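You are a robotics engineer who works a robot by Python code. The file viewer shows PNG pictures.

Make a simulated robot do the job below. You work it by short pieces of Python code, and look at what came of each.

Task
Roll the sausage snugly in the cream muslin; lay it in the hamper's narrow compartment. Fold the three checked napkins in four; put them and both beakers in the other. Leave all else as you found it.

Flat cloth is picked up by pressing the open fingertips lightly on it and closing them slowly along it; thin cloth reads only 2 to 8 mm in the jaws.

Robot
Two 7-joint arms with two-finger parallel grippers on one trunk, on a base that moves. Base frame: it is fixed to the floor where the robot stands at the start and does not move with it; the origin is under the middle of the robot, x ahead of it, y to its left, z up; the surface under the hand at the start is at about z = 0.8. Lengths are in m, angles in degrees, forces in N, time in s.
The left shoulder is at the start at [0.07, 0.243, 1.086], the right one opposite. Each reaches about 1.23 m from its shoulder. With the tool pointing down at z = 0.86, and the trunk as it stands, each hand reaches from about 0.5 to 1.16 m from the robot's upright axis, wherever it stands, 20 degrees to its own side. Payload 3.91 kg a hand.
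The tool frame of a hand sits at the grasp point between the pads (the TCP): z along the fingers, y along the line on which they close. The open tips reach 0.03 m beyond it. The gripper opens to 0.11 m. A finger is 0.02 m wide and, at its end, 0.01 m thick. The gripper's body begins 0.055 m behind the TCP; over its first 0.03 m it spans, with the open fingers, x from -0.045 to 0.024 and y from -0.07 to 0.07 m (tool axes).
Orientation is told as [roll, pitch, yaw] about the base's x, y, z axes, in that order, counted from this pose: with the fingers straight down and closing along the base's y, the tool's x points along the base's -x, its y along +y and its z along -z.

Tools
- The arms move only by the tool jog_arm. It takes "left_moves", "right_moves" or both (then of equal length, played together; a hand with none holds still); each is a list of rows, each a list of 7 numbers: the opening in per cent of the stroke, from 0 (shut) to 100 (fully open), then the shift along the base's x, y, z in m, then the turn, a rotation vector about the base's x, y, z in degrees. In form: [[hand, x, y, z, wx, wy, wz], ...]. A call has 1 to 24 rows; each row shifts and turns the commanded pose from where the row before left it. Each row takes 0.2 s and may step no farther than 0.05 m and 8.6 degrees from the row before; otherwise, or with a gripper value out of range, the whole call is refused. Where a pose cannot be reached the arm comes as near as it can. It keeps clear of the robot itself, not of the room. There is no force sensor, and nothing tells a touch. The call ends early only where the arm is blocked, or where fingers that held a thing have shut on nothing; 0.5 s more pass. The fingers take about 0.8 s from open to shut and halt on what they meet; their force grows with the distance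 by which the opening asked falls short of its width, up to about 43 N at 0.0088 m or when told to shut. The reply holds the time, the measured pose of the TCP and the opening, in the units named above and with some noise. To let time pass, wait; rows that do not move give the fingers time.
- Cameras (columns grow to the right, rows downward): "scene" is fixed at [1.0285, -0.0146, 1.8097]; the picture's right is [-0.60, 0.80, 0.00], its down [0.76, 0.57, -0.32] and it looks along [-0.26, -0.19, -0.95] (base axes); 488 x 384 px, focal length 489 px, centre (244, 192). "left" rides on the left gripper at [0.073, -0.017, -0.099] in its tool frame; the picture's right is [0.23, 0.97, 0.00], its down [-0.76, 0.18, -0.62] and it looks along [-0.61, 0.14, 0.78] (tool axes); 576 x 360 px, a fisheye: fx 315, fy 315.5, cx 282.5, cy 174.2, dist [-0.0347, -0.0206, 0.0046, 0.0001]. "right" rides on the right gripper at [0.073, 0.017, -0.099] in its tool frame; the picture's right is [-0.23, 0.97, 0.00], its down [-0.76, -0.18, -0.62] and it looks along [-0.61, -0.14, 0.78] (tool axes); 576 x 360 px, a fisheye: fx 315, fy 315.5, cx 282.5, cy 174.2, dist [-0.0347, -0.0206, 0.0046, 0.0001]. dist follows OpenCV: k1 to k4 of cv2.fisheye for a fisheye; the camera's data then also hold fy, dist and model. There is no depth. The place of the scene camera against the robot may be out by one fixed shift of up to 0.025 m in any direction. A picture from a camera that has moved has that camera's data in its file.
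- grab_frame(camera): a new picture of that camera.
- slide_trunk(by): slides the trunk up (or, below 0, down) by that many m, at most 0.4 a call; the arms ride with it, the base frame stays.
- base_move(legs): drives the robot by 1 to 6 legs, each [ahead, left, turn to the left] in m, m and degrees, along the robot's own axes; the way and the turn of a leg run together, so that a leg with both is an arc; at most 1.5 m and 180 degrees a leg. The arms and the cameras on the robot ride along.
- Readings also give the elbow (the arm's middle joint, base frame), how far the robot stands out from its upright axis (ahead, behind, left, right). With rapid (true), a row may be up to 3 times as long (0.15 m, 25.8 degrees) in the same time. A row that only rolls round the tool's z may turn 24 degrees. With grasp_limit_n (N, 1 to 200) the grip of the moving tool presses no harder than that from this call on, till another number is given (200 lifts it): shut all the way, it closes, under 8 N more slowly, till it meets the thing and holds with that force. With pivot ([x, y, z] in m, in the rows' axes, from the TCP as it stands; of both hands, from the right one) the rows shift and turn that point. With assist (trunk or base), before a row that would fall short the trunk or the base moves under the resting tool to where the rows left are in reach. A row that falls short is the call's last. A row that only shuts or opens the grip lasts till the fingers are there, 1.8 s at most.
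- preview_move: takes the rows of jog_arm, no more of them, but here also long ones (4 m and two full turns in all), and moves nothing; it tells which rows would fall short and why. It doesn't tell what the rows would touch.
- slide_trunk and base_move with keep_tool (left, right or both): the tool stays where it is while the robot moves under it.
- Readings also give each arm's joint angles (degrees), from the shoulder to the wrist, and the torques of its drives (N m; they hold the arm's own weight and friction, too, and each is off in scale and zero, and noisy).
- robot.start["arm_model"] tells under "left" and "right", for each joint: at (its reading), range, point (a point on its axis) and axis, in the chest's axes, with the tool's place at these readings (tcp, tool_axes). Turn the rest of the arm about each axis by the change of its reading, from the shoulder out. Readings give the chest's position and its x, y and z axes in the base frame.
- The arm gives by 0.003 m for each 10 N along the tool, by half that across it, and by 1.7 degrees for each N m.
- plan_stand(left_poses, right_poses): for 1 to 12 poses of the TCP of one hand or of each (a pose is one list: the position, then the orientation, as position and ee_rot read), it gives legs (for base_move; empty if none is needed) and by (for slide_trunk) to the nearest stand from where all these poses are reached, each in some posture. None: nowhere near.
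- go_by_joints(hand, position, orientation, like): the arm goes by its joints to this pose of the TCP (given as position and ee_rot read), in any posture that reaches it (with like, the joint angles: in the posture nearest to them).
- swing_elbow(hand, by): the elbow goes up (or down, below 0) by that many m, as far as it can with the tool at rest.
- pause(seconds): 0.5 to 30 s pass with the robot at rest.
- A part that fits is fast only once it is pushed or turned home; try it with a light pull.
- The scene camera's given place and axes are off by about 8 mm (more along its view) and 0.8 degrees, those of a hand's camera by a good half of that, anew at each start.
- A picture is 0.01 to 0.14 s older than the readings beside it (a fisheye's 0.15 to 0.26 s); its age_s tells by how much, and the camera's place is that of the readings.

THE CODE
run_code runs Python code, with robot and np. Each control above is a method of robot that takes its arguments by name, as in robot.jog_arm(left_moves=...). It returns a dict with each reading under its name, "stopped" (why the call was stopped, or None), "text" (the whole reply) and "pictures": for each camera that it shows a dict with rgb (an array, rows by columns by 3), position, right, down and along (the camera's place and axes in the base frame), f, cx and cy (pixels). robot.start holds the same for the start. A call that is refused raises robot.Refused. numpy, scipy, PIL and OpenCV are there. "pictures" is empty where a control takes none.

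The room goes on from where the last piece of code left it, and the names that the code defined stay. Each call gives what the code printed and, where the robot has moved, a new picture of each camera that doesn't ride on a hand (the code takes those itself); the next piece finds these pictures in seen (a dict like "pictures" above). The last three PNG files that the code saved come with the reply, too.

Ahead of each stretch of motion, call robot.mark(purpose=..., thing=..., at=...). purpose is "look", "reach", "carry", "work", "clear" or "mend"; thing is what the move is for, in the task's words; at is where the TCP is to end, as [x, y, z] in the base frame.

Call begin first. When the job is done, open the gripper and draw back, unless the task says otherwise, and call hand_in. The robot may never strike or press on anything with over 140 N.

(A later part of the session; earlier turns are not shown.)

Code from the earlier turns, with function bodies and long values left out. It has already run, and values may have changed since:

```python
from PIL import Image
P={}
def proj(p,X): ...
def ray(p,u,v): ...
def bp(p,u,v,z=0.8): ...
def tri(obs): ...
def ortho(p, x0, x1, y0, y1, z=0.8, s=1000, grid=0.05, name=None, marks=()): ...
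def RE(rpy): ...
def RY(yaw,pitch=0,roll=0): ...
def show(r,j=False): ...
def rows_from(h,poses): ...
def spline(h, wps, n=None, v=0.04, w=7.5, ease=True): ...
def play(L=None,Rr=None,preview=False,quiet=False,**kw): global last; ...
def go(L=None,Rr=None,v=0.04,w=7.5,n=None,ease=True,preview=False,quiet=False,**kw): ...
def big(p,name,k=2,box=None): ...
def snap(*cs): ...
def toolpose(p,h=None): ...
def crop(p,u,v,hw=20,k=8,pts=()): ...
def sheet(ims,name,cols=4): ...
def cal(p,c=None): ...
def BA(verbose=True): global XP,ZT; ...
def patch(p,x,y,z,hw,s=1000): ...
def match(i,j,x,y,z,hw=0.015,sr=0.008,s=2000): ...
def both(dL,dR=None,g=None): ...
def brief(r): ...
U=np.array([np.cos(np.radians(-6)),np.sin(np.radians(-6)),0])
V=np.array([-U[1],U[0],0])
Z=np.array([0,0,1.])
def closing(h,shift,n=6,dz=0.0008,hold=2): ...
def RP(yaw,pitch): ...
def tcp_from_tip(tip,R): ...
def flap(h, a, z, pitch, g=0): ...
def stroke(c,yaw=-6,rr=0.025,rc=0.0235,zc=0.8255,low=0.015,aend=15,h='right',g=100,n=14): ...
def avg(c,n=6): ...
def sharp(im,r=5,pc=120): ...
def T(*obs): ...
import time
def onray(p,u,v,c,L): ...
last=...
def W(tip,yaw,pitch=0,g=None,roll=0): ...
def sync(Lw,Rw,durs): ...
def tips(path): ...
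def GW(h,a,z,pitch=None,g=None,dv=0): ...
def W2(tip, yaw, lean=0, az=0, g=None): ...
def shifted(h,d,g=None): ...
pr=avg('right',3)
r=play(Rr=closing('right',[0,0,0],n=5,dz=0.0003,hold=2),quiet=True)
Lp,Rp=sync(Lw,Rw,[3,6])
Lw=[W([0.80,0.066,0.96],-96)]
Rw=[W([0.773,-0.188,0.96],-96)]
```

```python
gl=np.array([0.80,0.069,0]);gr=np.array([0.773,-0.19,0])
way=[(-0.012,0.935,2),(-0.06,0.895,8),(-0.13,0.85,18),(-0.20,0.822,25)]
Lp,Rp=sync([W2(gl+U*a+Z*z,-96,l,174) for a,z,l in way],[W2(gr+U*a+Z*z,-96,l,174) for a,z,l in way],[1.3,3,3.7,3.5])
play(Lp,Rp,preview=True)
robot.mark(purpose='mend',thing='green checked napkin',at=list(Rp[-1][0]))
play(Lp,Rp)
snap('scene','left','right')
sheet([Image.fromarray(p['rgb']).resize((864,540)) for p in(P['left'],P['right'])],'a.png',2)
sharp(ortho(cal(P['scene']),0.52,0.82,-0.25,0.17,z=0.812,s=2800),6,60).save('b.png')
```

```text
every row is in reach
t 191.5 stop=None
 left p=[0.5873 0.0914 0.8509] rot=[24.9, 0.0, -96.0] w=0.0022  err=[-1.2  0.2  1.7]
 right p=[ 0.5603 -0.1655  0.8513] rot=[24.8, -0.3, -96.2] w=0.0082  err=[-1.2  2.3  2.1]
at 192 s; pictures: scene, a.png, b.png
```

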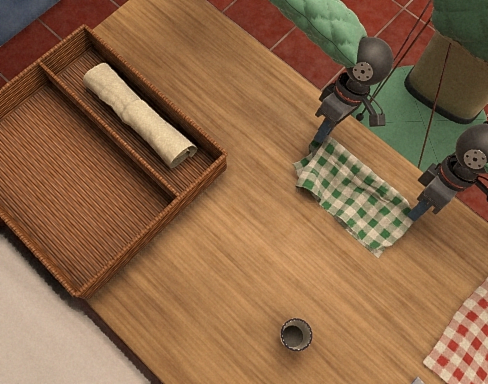

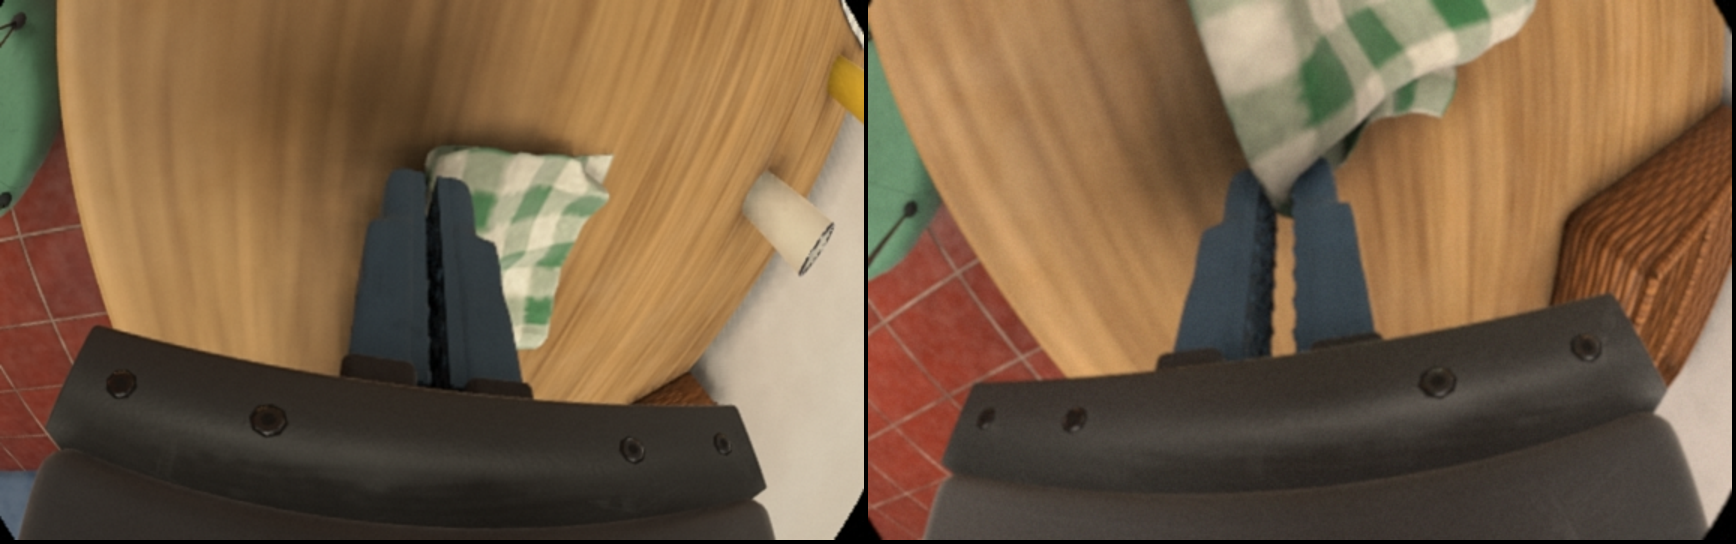

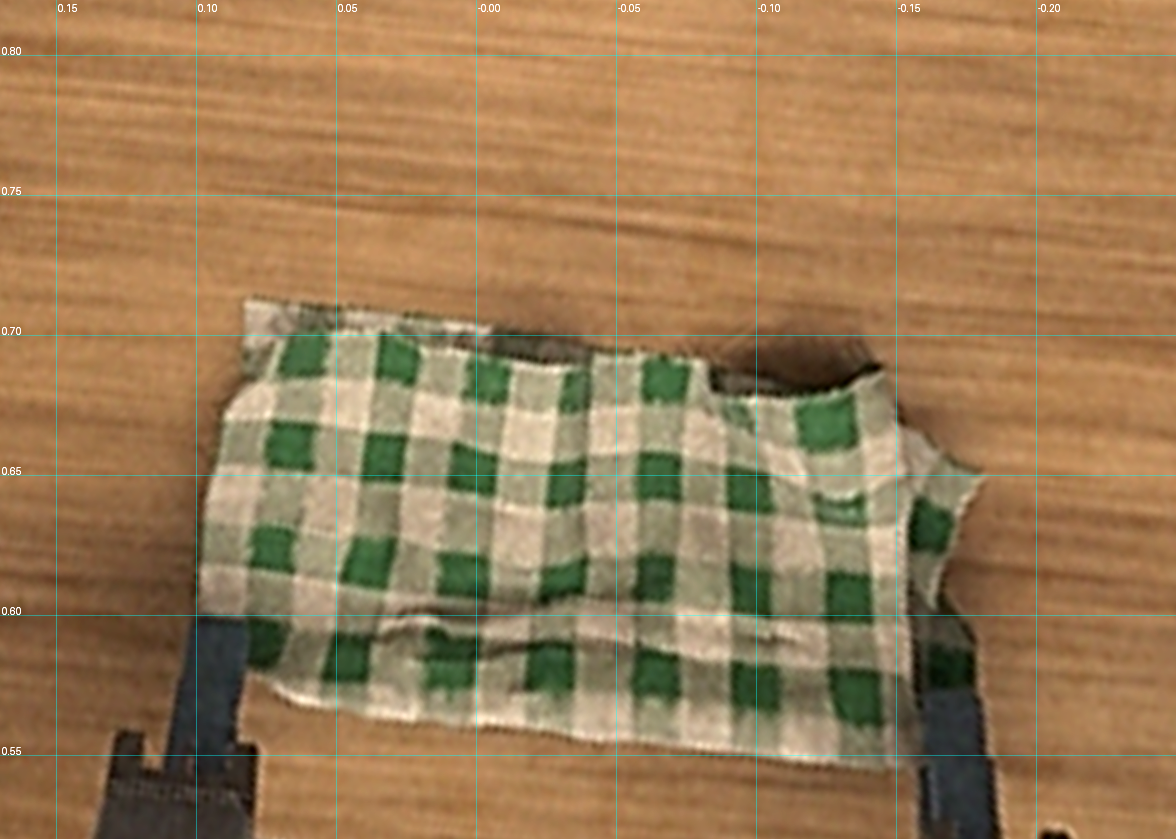

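```python
robot.mark(purpose='clear',thing='green checked napkin',at=[0.645,0.085,0.885])
play([shifted('left',[0,0,0],20)],[shifted('right',[0,0,0],24)],quiet=True)
Lw=[shifted('left',-U*0.018+Z*0.035+V*0.008,26),(np.array([0.62,0.10,0.90]),RP(-96,0),40),(np.array([0.645,0.085,0.89]),RP(-96,0),44)]
Rw=[shifted('right',-U*0.018+Z*0.035-V*0.008,28),(np.array([0.57,-0.22,0.925]),RP(-70,0),36),(np.array([0.60,-0.27,0.94]),RP(-30,0),40)]
robot.mark(purpose='reach',thing='green checked napkin',at=[0.645,0.085,0.831])
play(*sync(Lw,Rw,[2.2,5,5.5]))
snap('scene','left','right')
sheet([Image.fromarray(p['rgb']).resize((864,540)) for p in(P['left'],P['right'])],'a.png',2)
sheet([sharp(ortho(cal(P[c]),0.5,0.78,-0.22,0.14,z=0.812,s=2500),6,60) for c in('scene','left','right')],'b.png',2)
```

```text
t 196.8 stop=None
 left p=[0.6441 0.0855 0.8917] rot=[-0.2, 0.0, -96.1] w=0.0483  err=[-0.9  0.5  1.7]
 right p=[ 0.5993 -0.2682  0.9414] rot=[-0.2, 0.2, -30.1] w=0.0447  err=[-0.7  1.8  1.4]
at 197 s; pictures: scene, a.png, b.png
```

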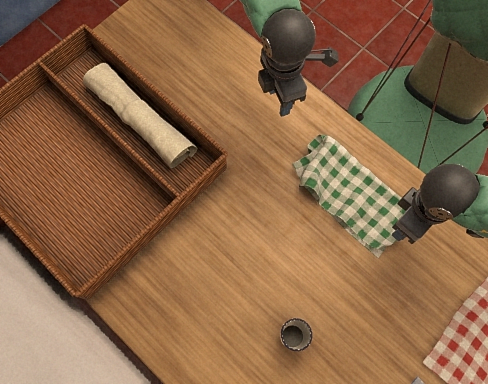

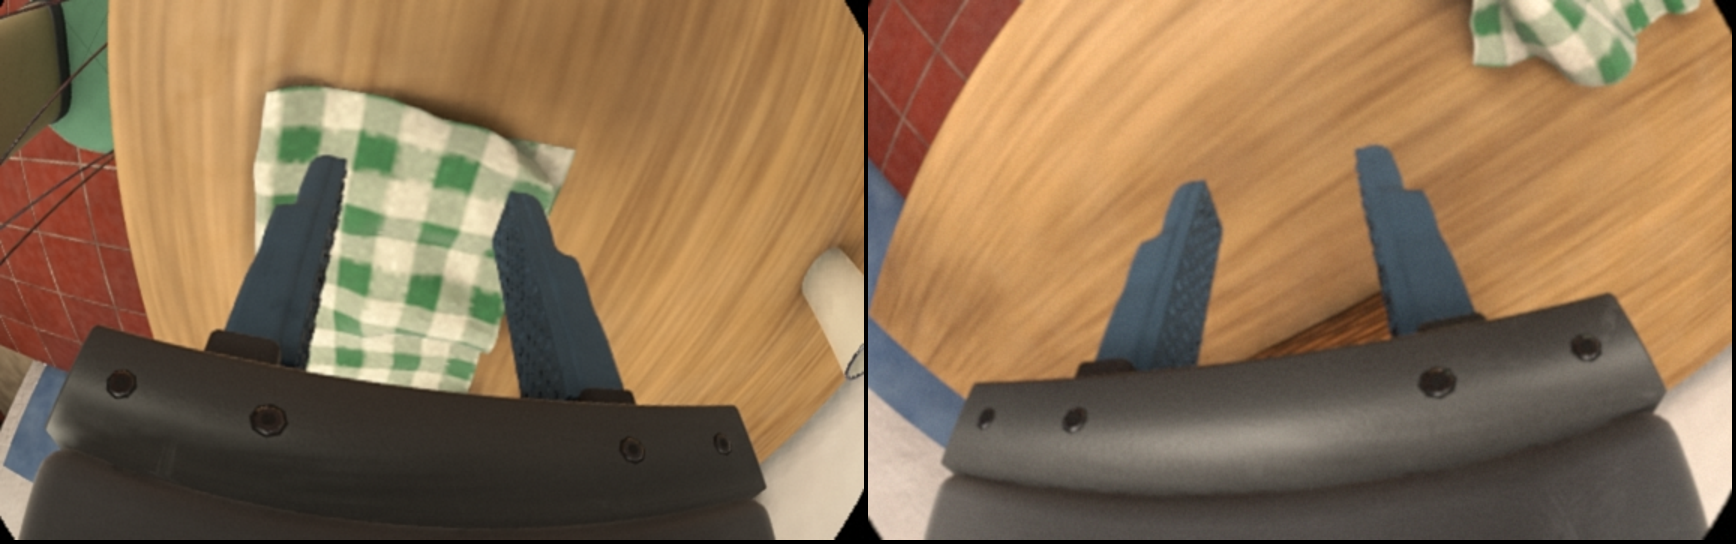

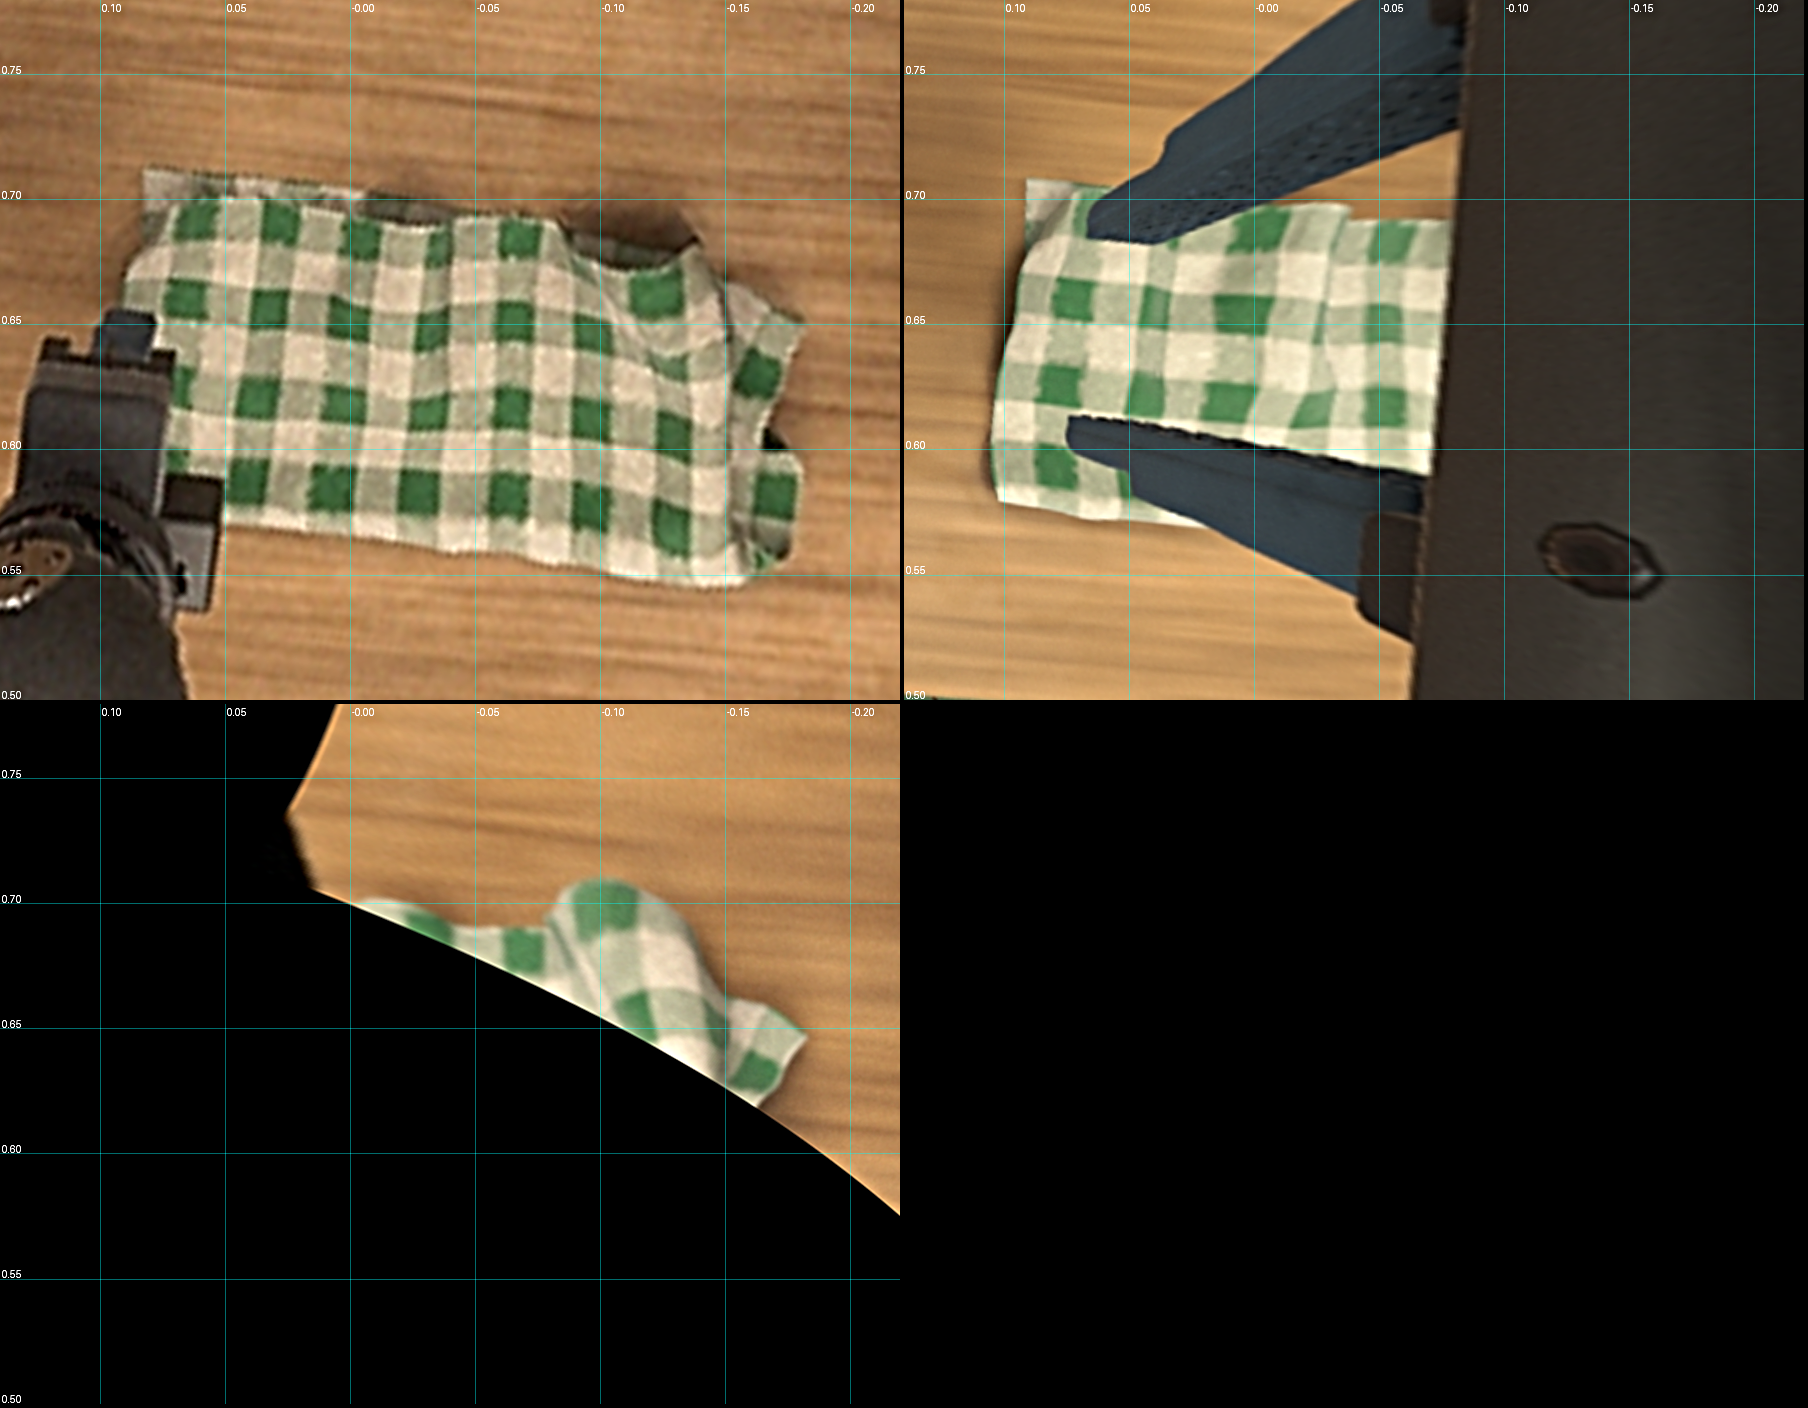

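```python
ps=avg('scene',6); pr=avg('right',4); pl=avg('left',3); print(ps['id'],pr['id'],pl['id'])
sheet([sharp(crop(ps,315,168,hw=36,k=12),8,60).point(lambda v:min(255,255*(v/255)**0.7*1.15)),sharp(crop(pr,455,35,hw=72,k=6),7,60)],'a.png')
```

```text
169 170 171
at 197 s; pictures: a.png
```

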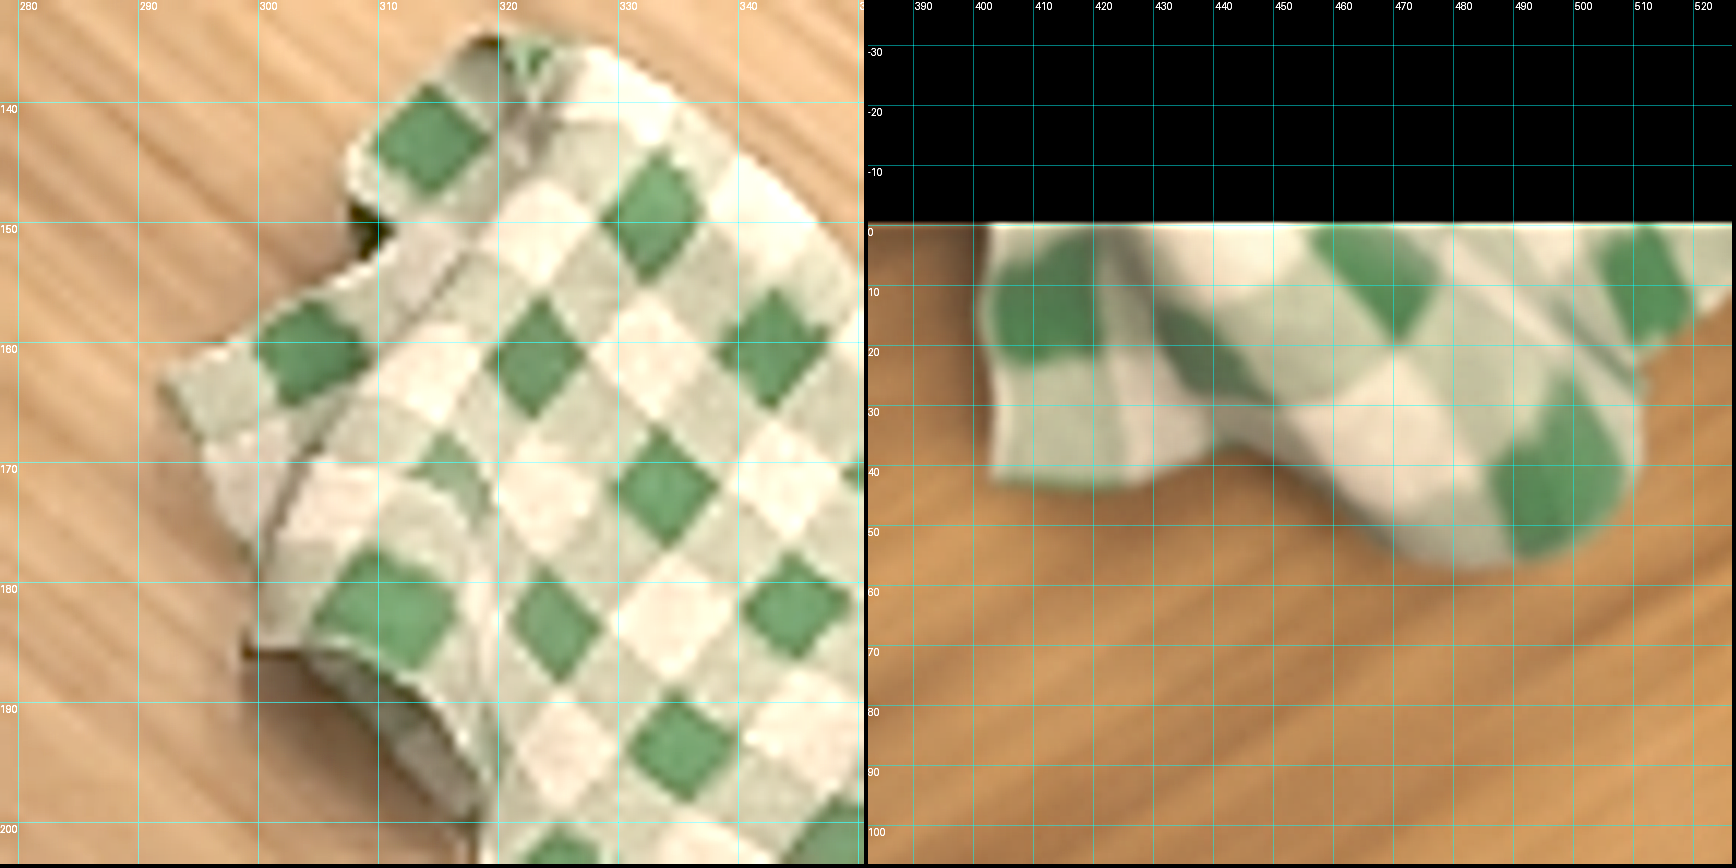

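```python
robot.mark(purpose='reach',thing='green checked napkin',at=[0.647,0.081,0.832])
go(L=[([0.648,0.0805,0.8285],None,42)],v=0.022,quiet=True); brief(last)
r=play(L=closing('left',[0,0,0],n=6,dz=0.0003,hold=2),quiet=True); brief(r)
def foldarc(h,p0,p1,yaw,peak=0.085,zend=0.826,lean=25,fr=(0.06,0.25,0.5,0.75,0.93,1.0),hz=(0.33,0.8,1,0.85,0.5,0)):
    p0=np.r_[p0[:2],0];p1=np.r_[p1[:2],0]; d=p1-p0; az=np.degrees(np.arctan2(d[1],d[0])); out=[]
    for f,k in zip(fr,hz):
        z0=0.801+(zend-0.801)*f
        out.append(W2(p0+d*f+Z*(z0+k*(0.801+peak-z0)),yaw,lean*f,az))
    return out
Lw=foldarc('left',[0.647,0.081],[0.623,-0.142],-96)
Lp,_=sync(Lw,None,[1.6,2.4,2.4,2.4,2,1.4])
play(Lp,preview=True)
robot.mark(purpose='work',thing='green checked napkin',at=list(Lp[-1][0]))
play(Lp[:7],quiet=True); snap('scene','left','right'); 
sheet([Image.fromarray(p['rgb']).resize((864,540)) for p in(P['left'],P['right'])],'a.png',2)
big(P['scene'],'b.png',5,(260,100,450,280))
```

```text
l z=0.8317 e=[-1.3  0.   3.2] tq=[40.28, -2.77, 27.29, -1.46] w=0.0452 | r z=0.9416 e=[-0.9  1.9  1.6] tq=[27.38, -12.57, 15.95, -3.33] w=0.0447
l z=0.8318 e=[-1.  0.  3.] tq=[41.71, -2.38, 28.59, -1.47] w=0.0020 | r z=0.9415 e=[-0.7  2.   1.5] tq=[28.1, -11.53, 16.16, -3.14] w=0.0447
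left hand would fall short: row 10, 11, 12, 13 (row 10: the arm would meet the other arm; short by 0.012 m and 1.0 degrees; the last pose is in reach with the trunk moved by 0.2 m; with assist the robot looks for a place from which the rows are in reach)
at 204 s; pictures: scene, a.png, b.png
```

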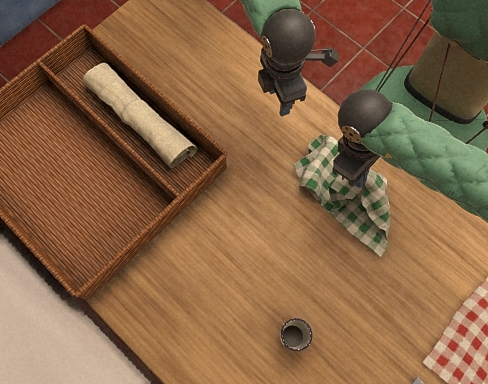

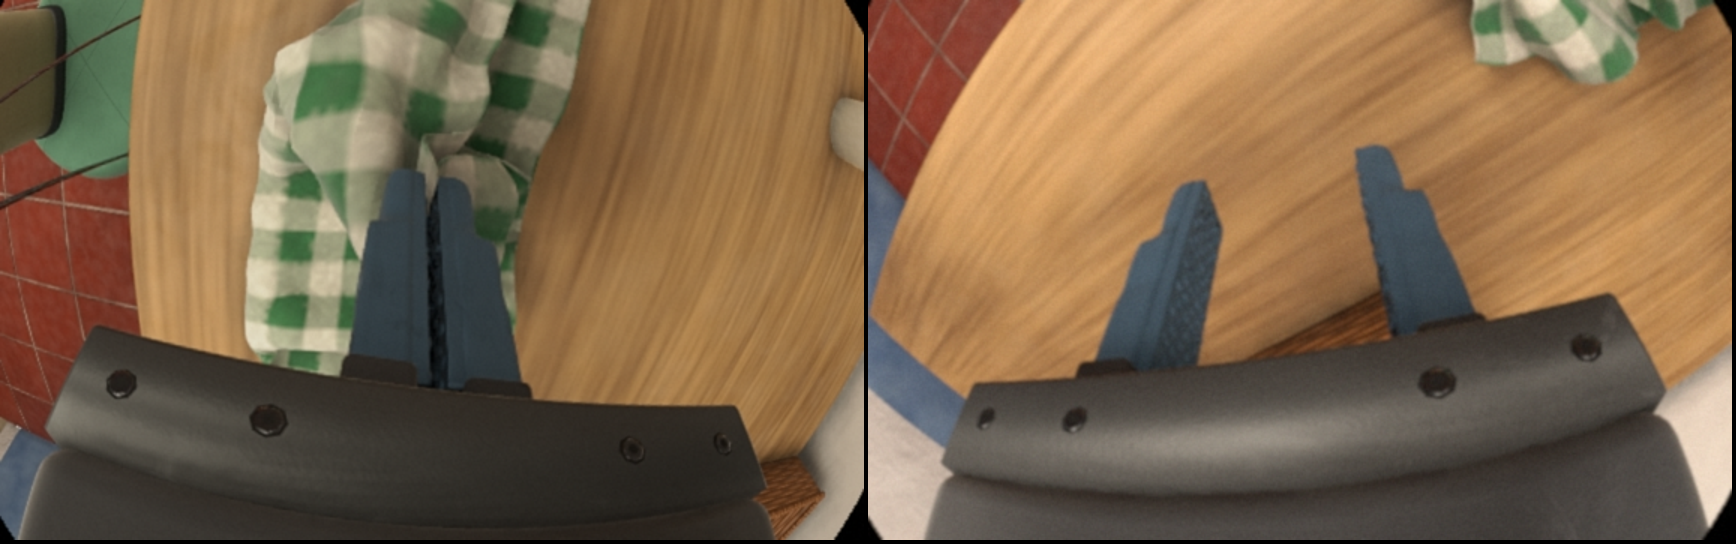

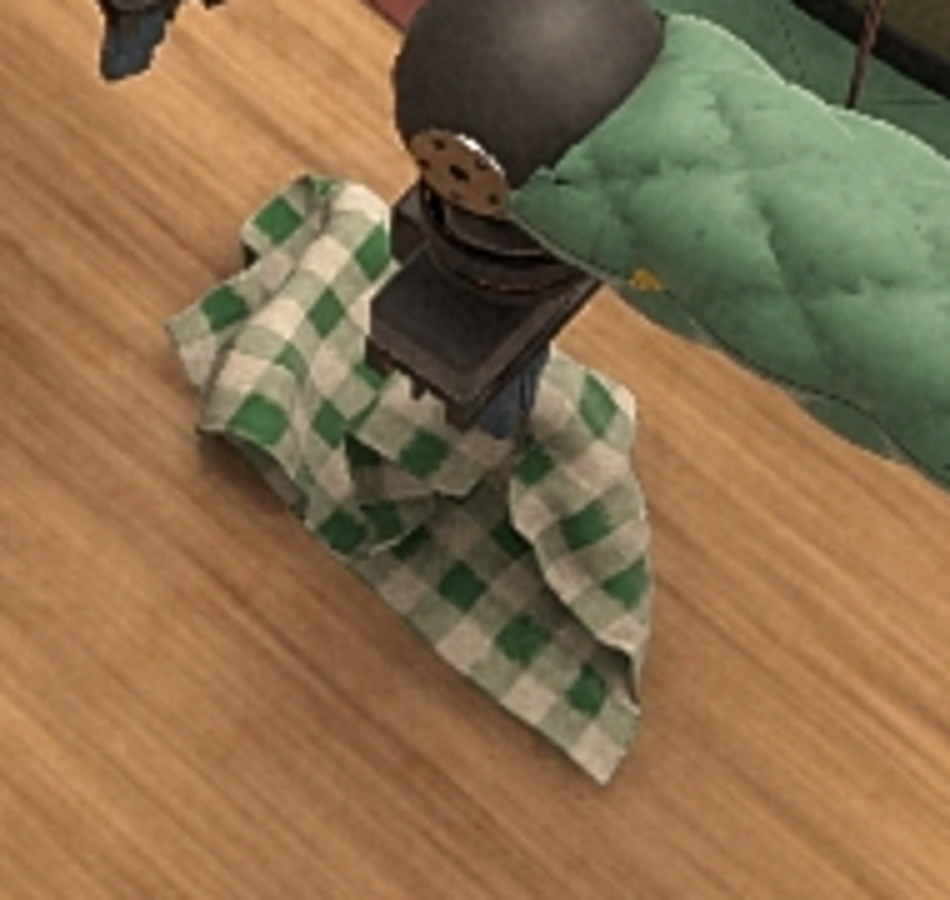

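```python
robot.mark(purpose='mend',thing='green checked napkin',at=[0.648,0.088,0.85])
Lw=[W2([0.641,0.025,0.885],-96,2,-96),W2([0.646,0.072,0.85],-96,8,84),W2([0.648,0.088,0.818],-96,14,84)]
Lp,_=sync(Lw,None,[2.5,2.5,2]); play(Lp,quiet=True)
play(L=[shifted('left',[0,0,0],30)],quiet=True)
robot.mark(purpose='reach',thing='green checked napkin',at=[0.648,0.095,0.89])
Lw=[shifted('left',[0,0.012,0.04],40),(np.array([0.648,0.10,0.905]),RP(-60,0),50),(np.array([0.648,0.095,0.895]),RP(-6,0),52)]
Rw=[shifted('right',[0,-0.01,0]),(np.array([0.60,-0.34,0.94]),RP(-15,0),45),(np.array([0.60,-0.37,0.94]),RP(-6,0),45)]
play(*sync(Lw,Rw,[2,5,7]))
snap('scene','left','right')
big(P['left'],'a.png',2)
sheet([sharp(ortho(cal(P[c]),0.5,0.78,-0.22,0.14,z=0.812,s=2500),6,60) for c in('scene','left')],'b.png',2)
```

```text
t 210.3 stop=None
 left p=[0.6473 0.0955 0.8963] rot=[0.0, 0.0, -6.1] w=0.0580  err=[-0.7  0.5  1.3]
 right p=[ 0.5988 -0.3677  0.9415] rot=[0.0, 0.0, -6.0] w=0.0478  err=[-1.2  2.3  1.5]
at 210 s; pictures: scene, a.png, b.png
```

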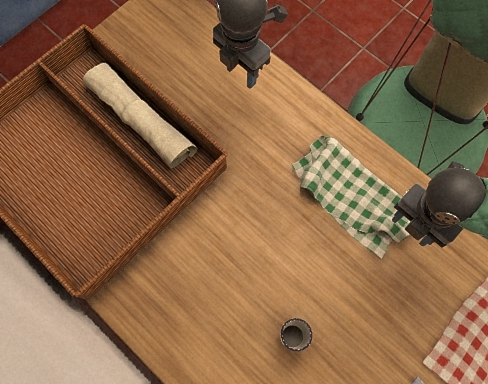

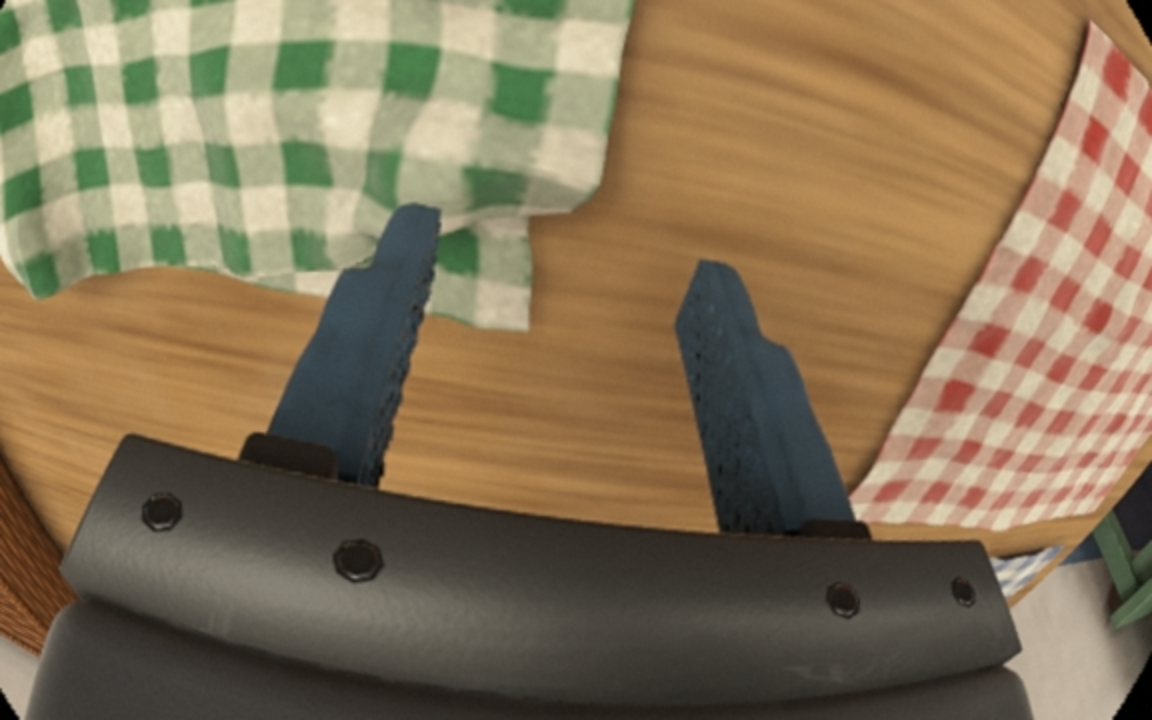

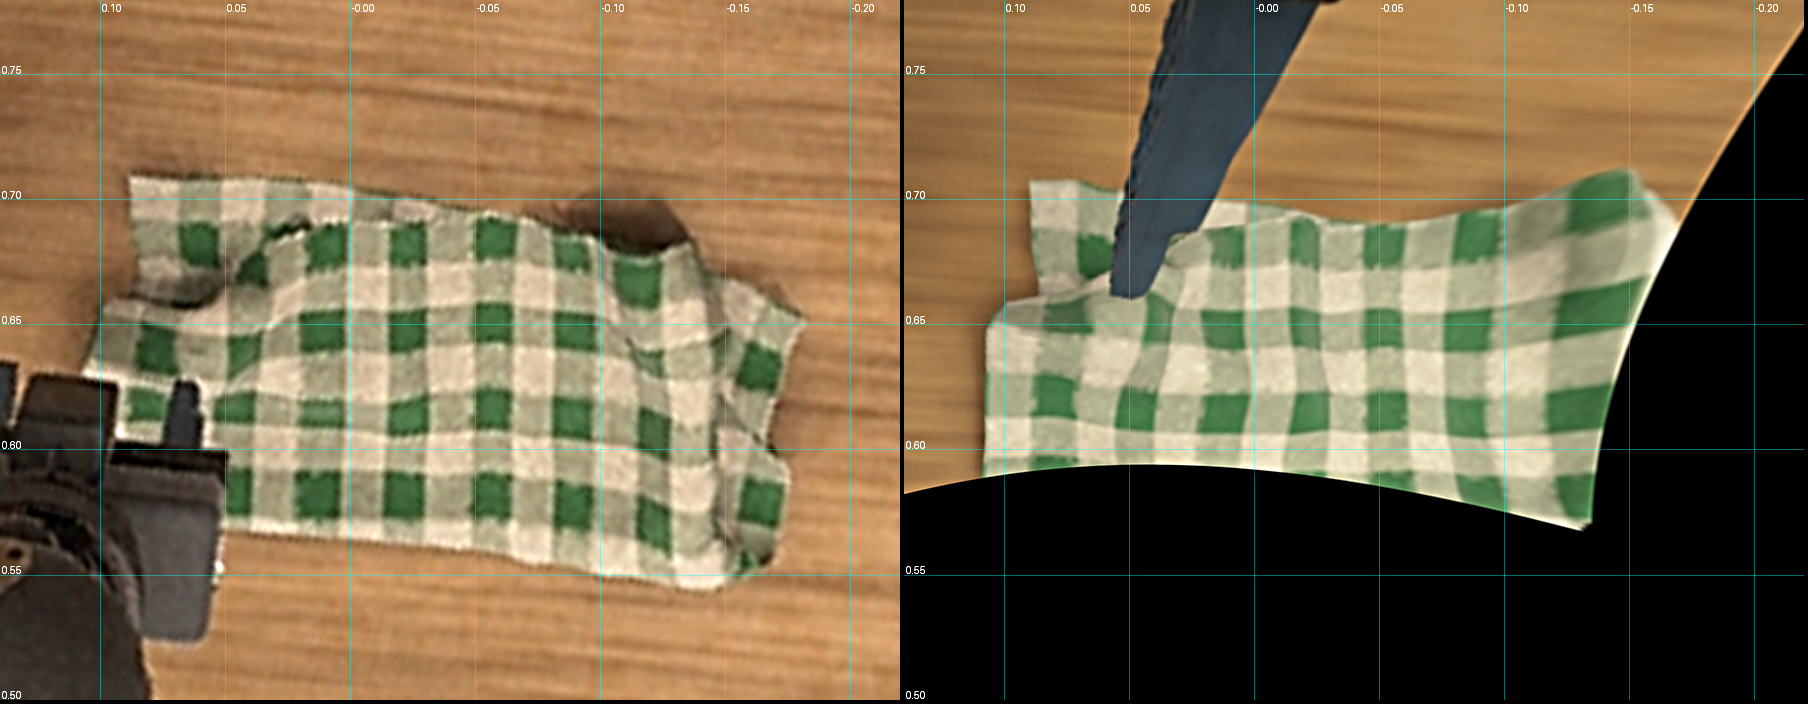

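```python
robot.mark(purpose='mend',thing='green checked napkin',at=[0.699,0.078,0.832])
Lw=[(np.array([0.68,0.085,0.90]),RP(-55,0),40),(np.array([0.70,0.078,0.872]),RP(-92,0),31)]
Rw=[(np.array([0.63,-0.26,0.925]),RP(-65,0),38),(np.array([0.649,-0.172,0.875]),RP(-115,0),30)]
Lp,Rp=sync(Lw,Rw,[7.5,6.8]); play(Lp,Rp,preview=True); play(Lp,Rp)
def foot(p,h,z=0.808,w=None):
    t,M,w0=toolpose(p,h); w=w or w0
    return [np.r_[(t+M@np.array([a,s*(w/2+b),0.03]))[:2],z] for a in(-.01,.01) for b in(0,0.01) for s in(-1,1)]
def close(h,z=0.808,hw=0.06,s=6000):
    p=snap(h)[0]; c=p['read'][h+'_position']
    return sharp(ortho(cal(p),c[0]-hw,c[0]+hw,c[1]-hw,c[1]+hw,z=z,s=s,grid=0.01,marks=foot(p,h)),6,60)
sheet([close('left'),close('right')],'a.png')
```

```text
every row is in reach
t 213.9 stop=None
 left p=[0.6989 0.0786 0.8739] rot=[-0.1, -0.2, -92.0] w=0.0359  err=[-1.1  0.6  1.9]
 right p=[ 0.6478 -0.1694  0.8764] rot=[-0.3, -0.2, -114.6] w=0.0326  err=[-1.2  2.6  1.4]
at 214 s; pictures: scene, a.png
```

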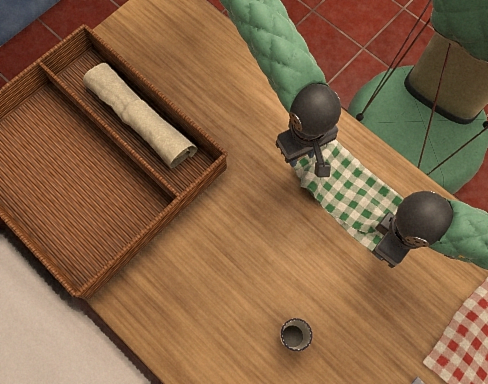

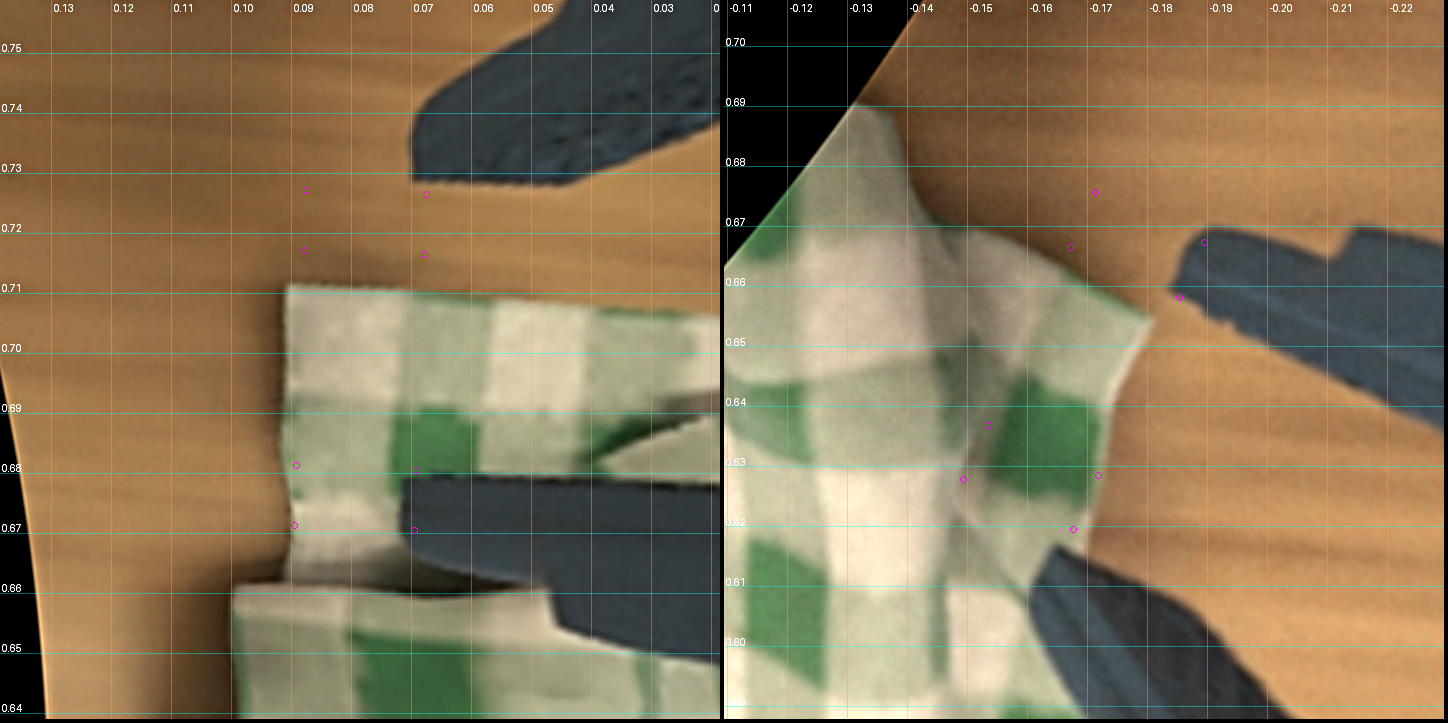

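```python
go(L=[([0.703,0.0785,0.828],None,None)],Rr=[([0.6505,-0.1745,0.828],None,None)],n=4,quiet=True); brief(last)
r=play(closing('left',[0,0,0],n=5,dz=0.0003,hold=2),closing('right',[0,0,0],n=5,dz=0.0003,hold=2),quiet=True); brief(r)
Lw=[W([0.70,0.078,0.86],-93),W([0.72,0.076,0.98],-95),W([0.80,0.067,1.105],-96)]
Rw=[W([0.655,-0.174,0.86],-110),W([0.688,-0.178,0.98],-100),W([0.773,-0.189,1.105],-96)]
Lp,Rp=sync(Lw,Rw,[2.5,4.5,6]); print(np.linalg.norm(tips(Lp)-tips(Rp),axis=1))
robot.mark(purpose='mend',thing='green checked napkin',at=list(Lw[-1][0]))
play(Lp,Rp); time.sleep(1.0)
snap('scene','left','right')
sheet([Image.fromarray(p['rgb']).resize((864,540)) for p in(P['left'],P['right'])],'a.png',2)
big(P['scene'],'b.png',4,(190,70,450,320))
```

```text
l z=0.8311 e=[-1.2  1.3  3.1] tq=[43.45, -2.15, 29.24, -1.64] w=0.0359 | r z=0.8310 e=[-1.1  2.6  3. ] tq=[33.5, -5.54, 14.76, -1.77] w=0.0326
l z=0.8311 e=[-1.1  0.6  2.8] tq=[43.34, -2.47, 28.71, -1.13] w=0.0017 | r z=0.8311 e=[-1.2  2.9  2.8] tq=[32.93, -5.93, 14.32, -2.05] w=0.0073
[0.2577 0.2567 0.2559 0.2555 0.2555 0.2557 0.256  0.2561 0.2563 0.2565 0.2568 0.2571 0.2573 0.2574]
t 225.4 stop=None
 left p=[0.7992 0.0673 1.1365] rot=[0.0, 0.0, -95.9] w=0.0017  err=[-0.8  0.3  1.5]
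 right p=[ 0.7718 -0.1871  1.1369] rot=[-0.1, 0.0, -96.0] w=0.0071  err=[-1.2  1.9  1.9]
at 226 s; pictures: scene, a.png, b.png
```

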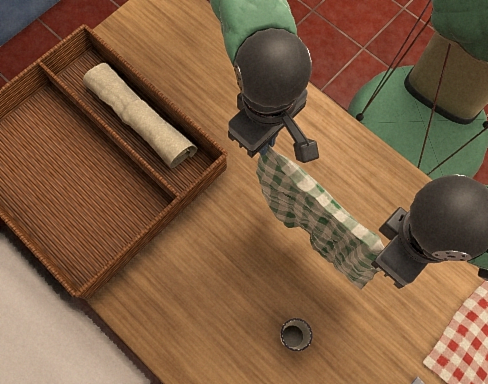

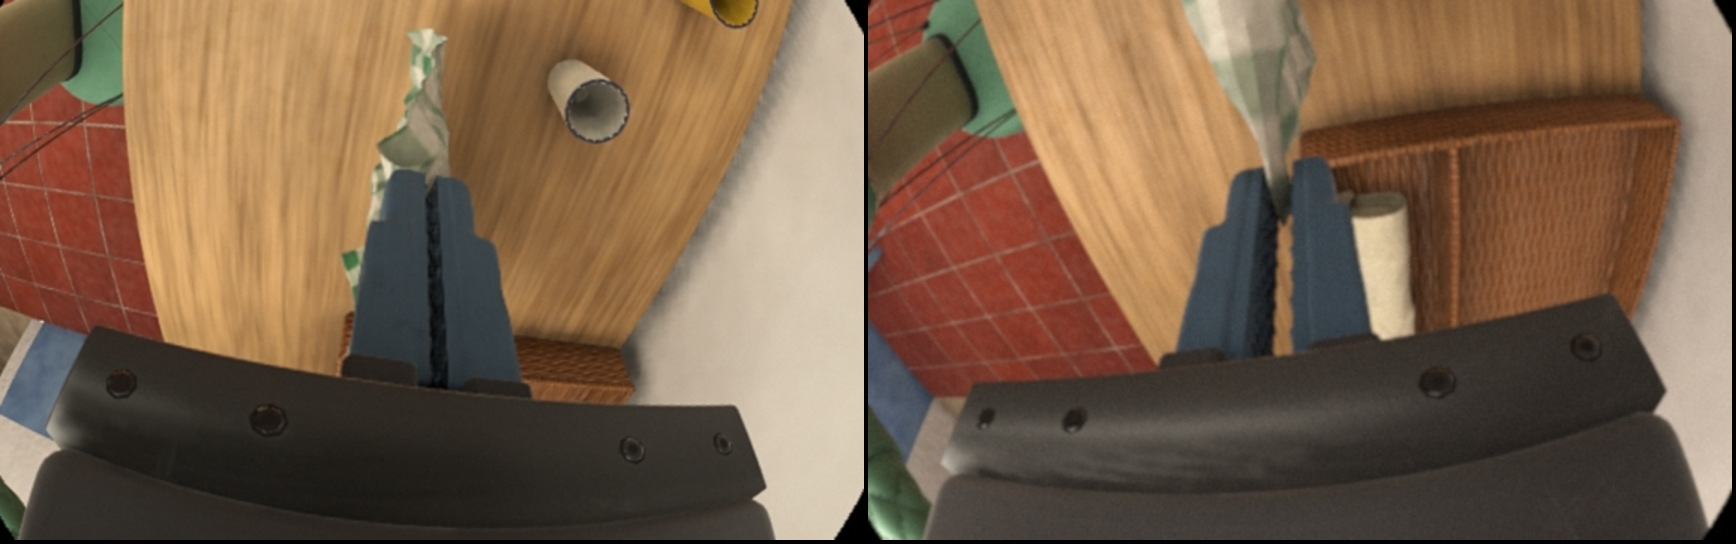

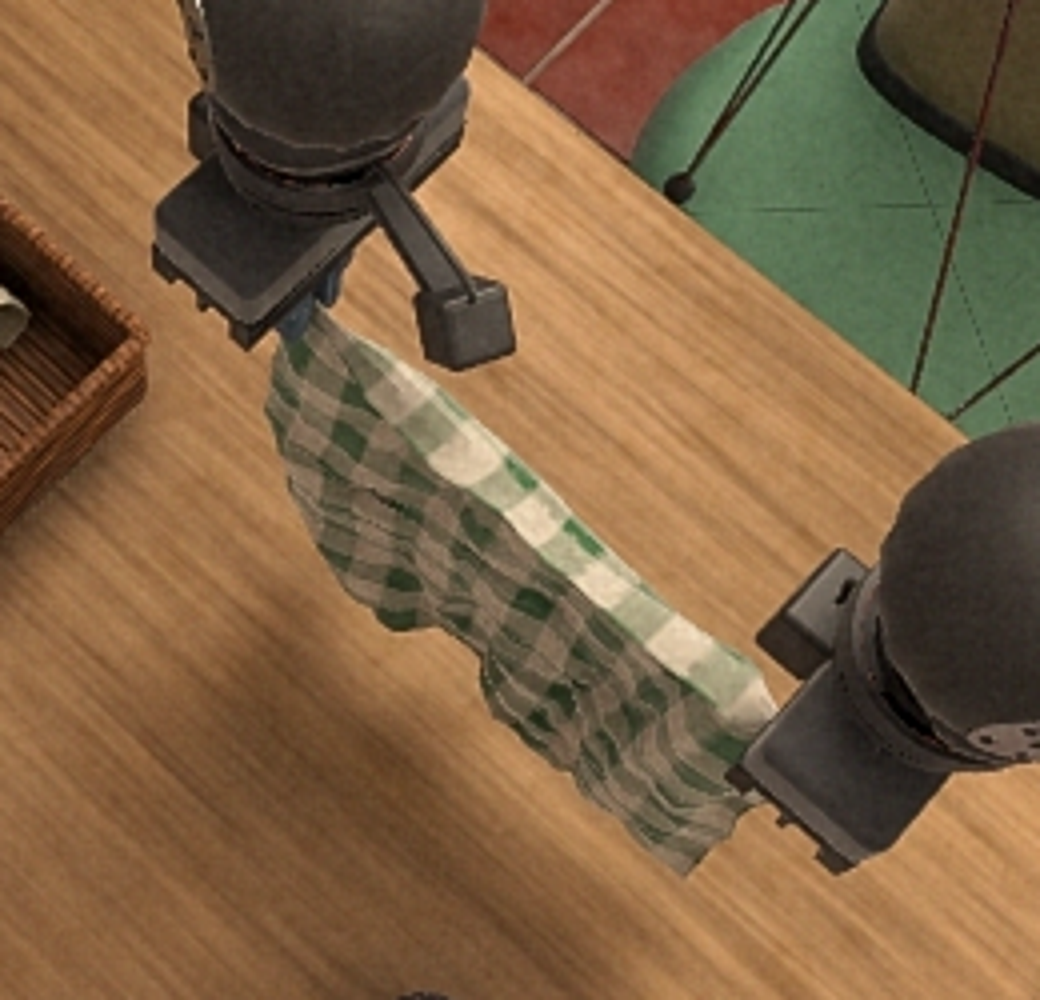

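```python
gl=np.array([0.615,0.087,0]);gr=np.array([0.588,-0.171,0])
def pair(way): return [W2(gl+U*a+Z*z,-96) for a,z in way],[W2(gr+U*a+Z*z,-96) for a,z in way]
robot.mark(purpose='mend',thing='green checked napkin',at=list(gl+U*0.215+Z*0.96))
play(*sync(*pair([(0.0,1.105)]),[9]),quiet=True); time.sleep(0.3)
play(*sync(*pair([(0.012,1.078),(0.07,1.035),(0.15,0.972),(0.215,0.93)]),[1.5,3,4,3.5]))
snap('scene','left','right')
sheet([sharp(ortho(cal(P[c]),0.58,0.88,-0.25,0.15,z=0.808,s=2200),6,60) for c in('scene','left','right')],'b.png',2)
```

```text
t 232.6 stop=None
 left p=[0.8286 0.065  0.9619] rot=[0.0, 0.0, -95.9] w=0.0017  err=[-0.2  0.5  1.9]
 right p=[ 0.8011 -0.1904  0.9612] rot=[-0.1, 0.0, -96.0] w=0.0071  err=[-0.7  3.1  1.2]
at 233 s; pictures: scene, b.png
```

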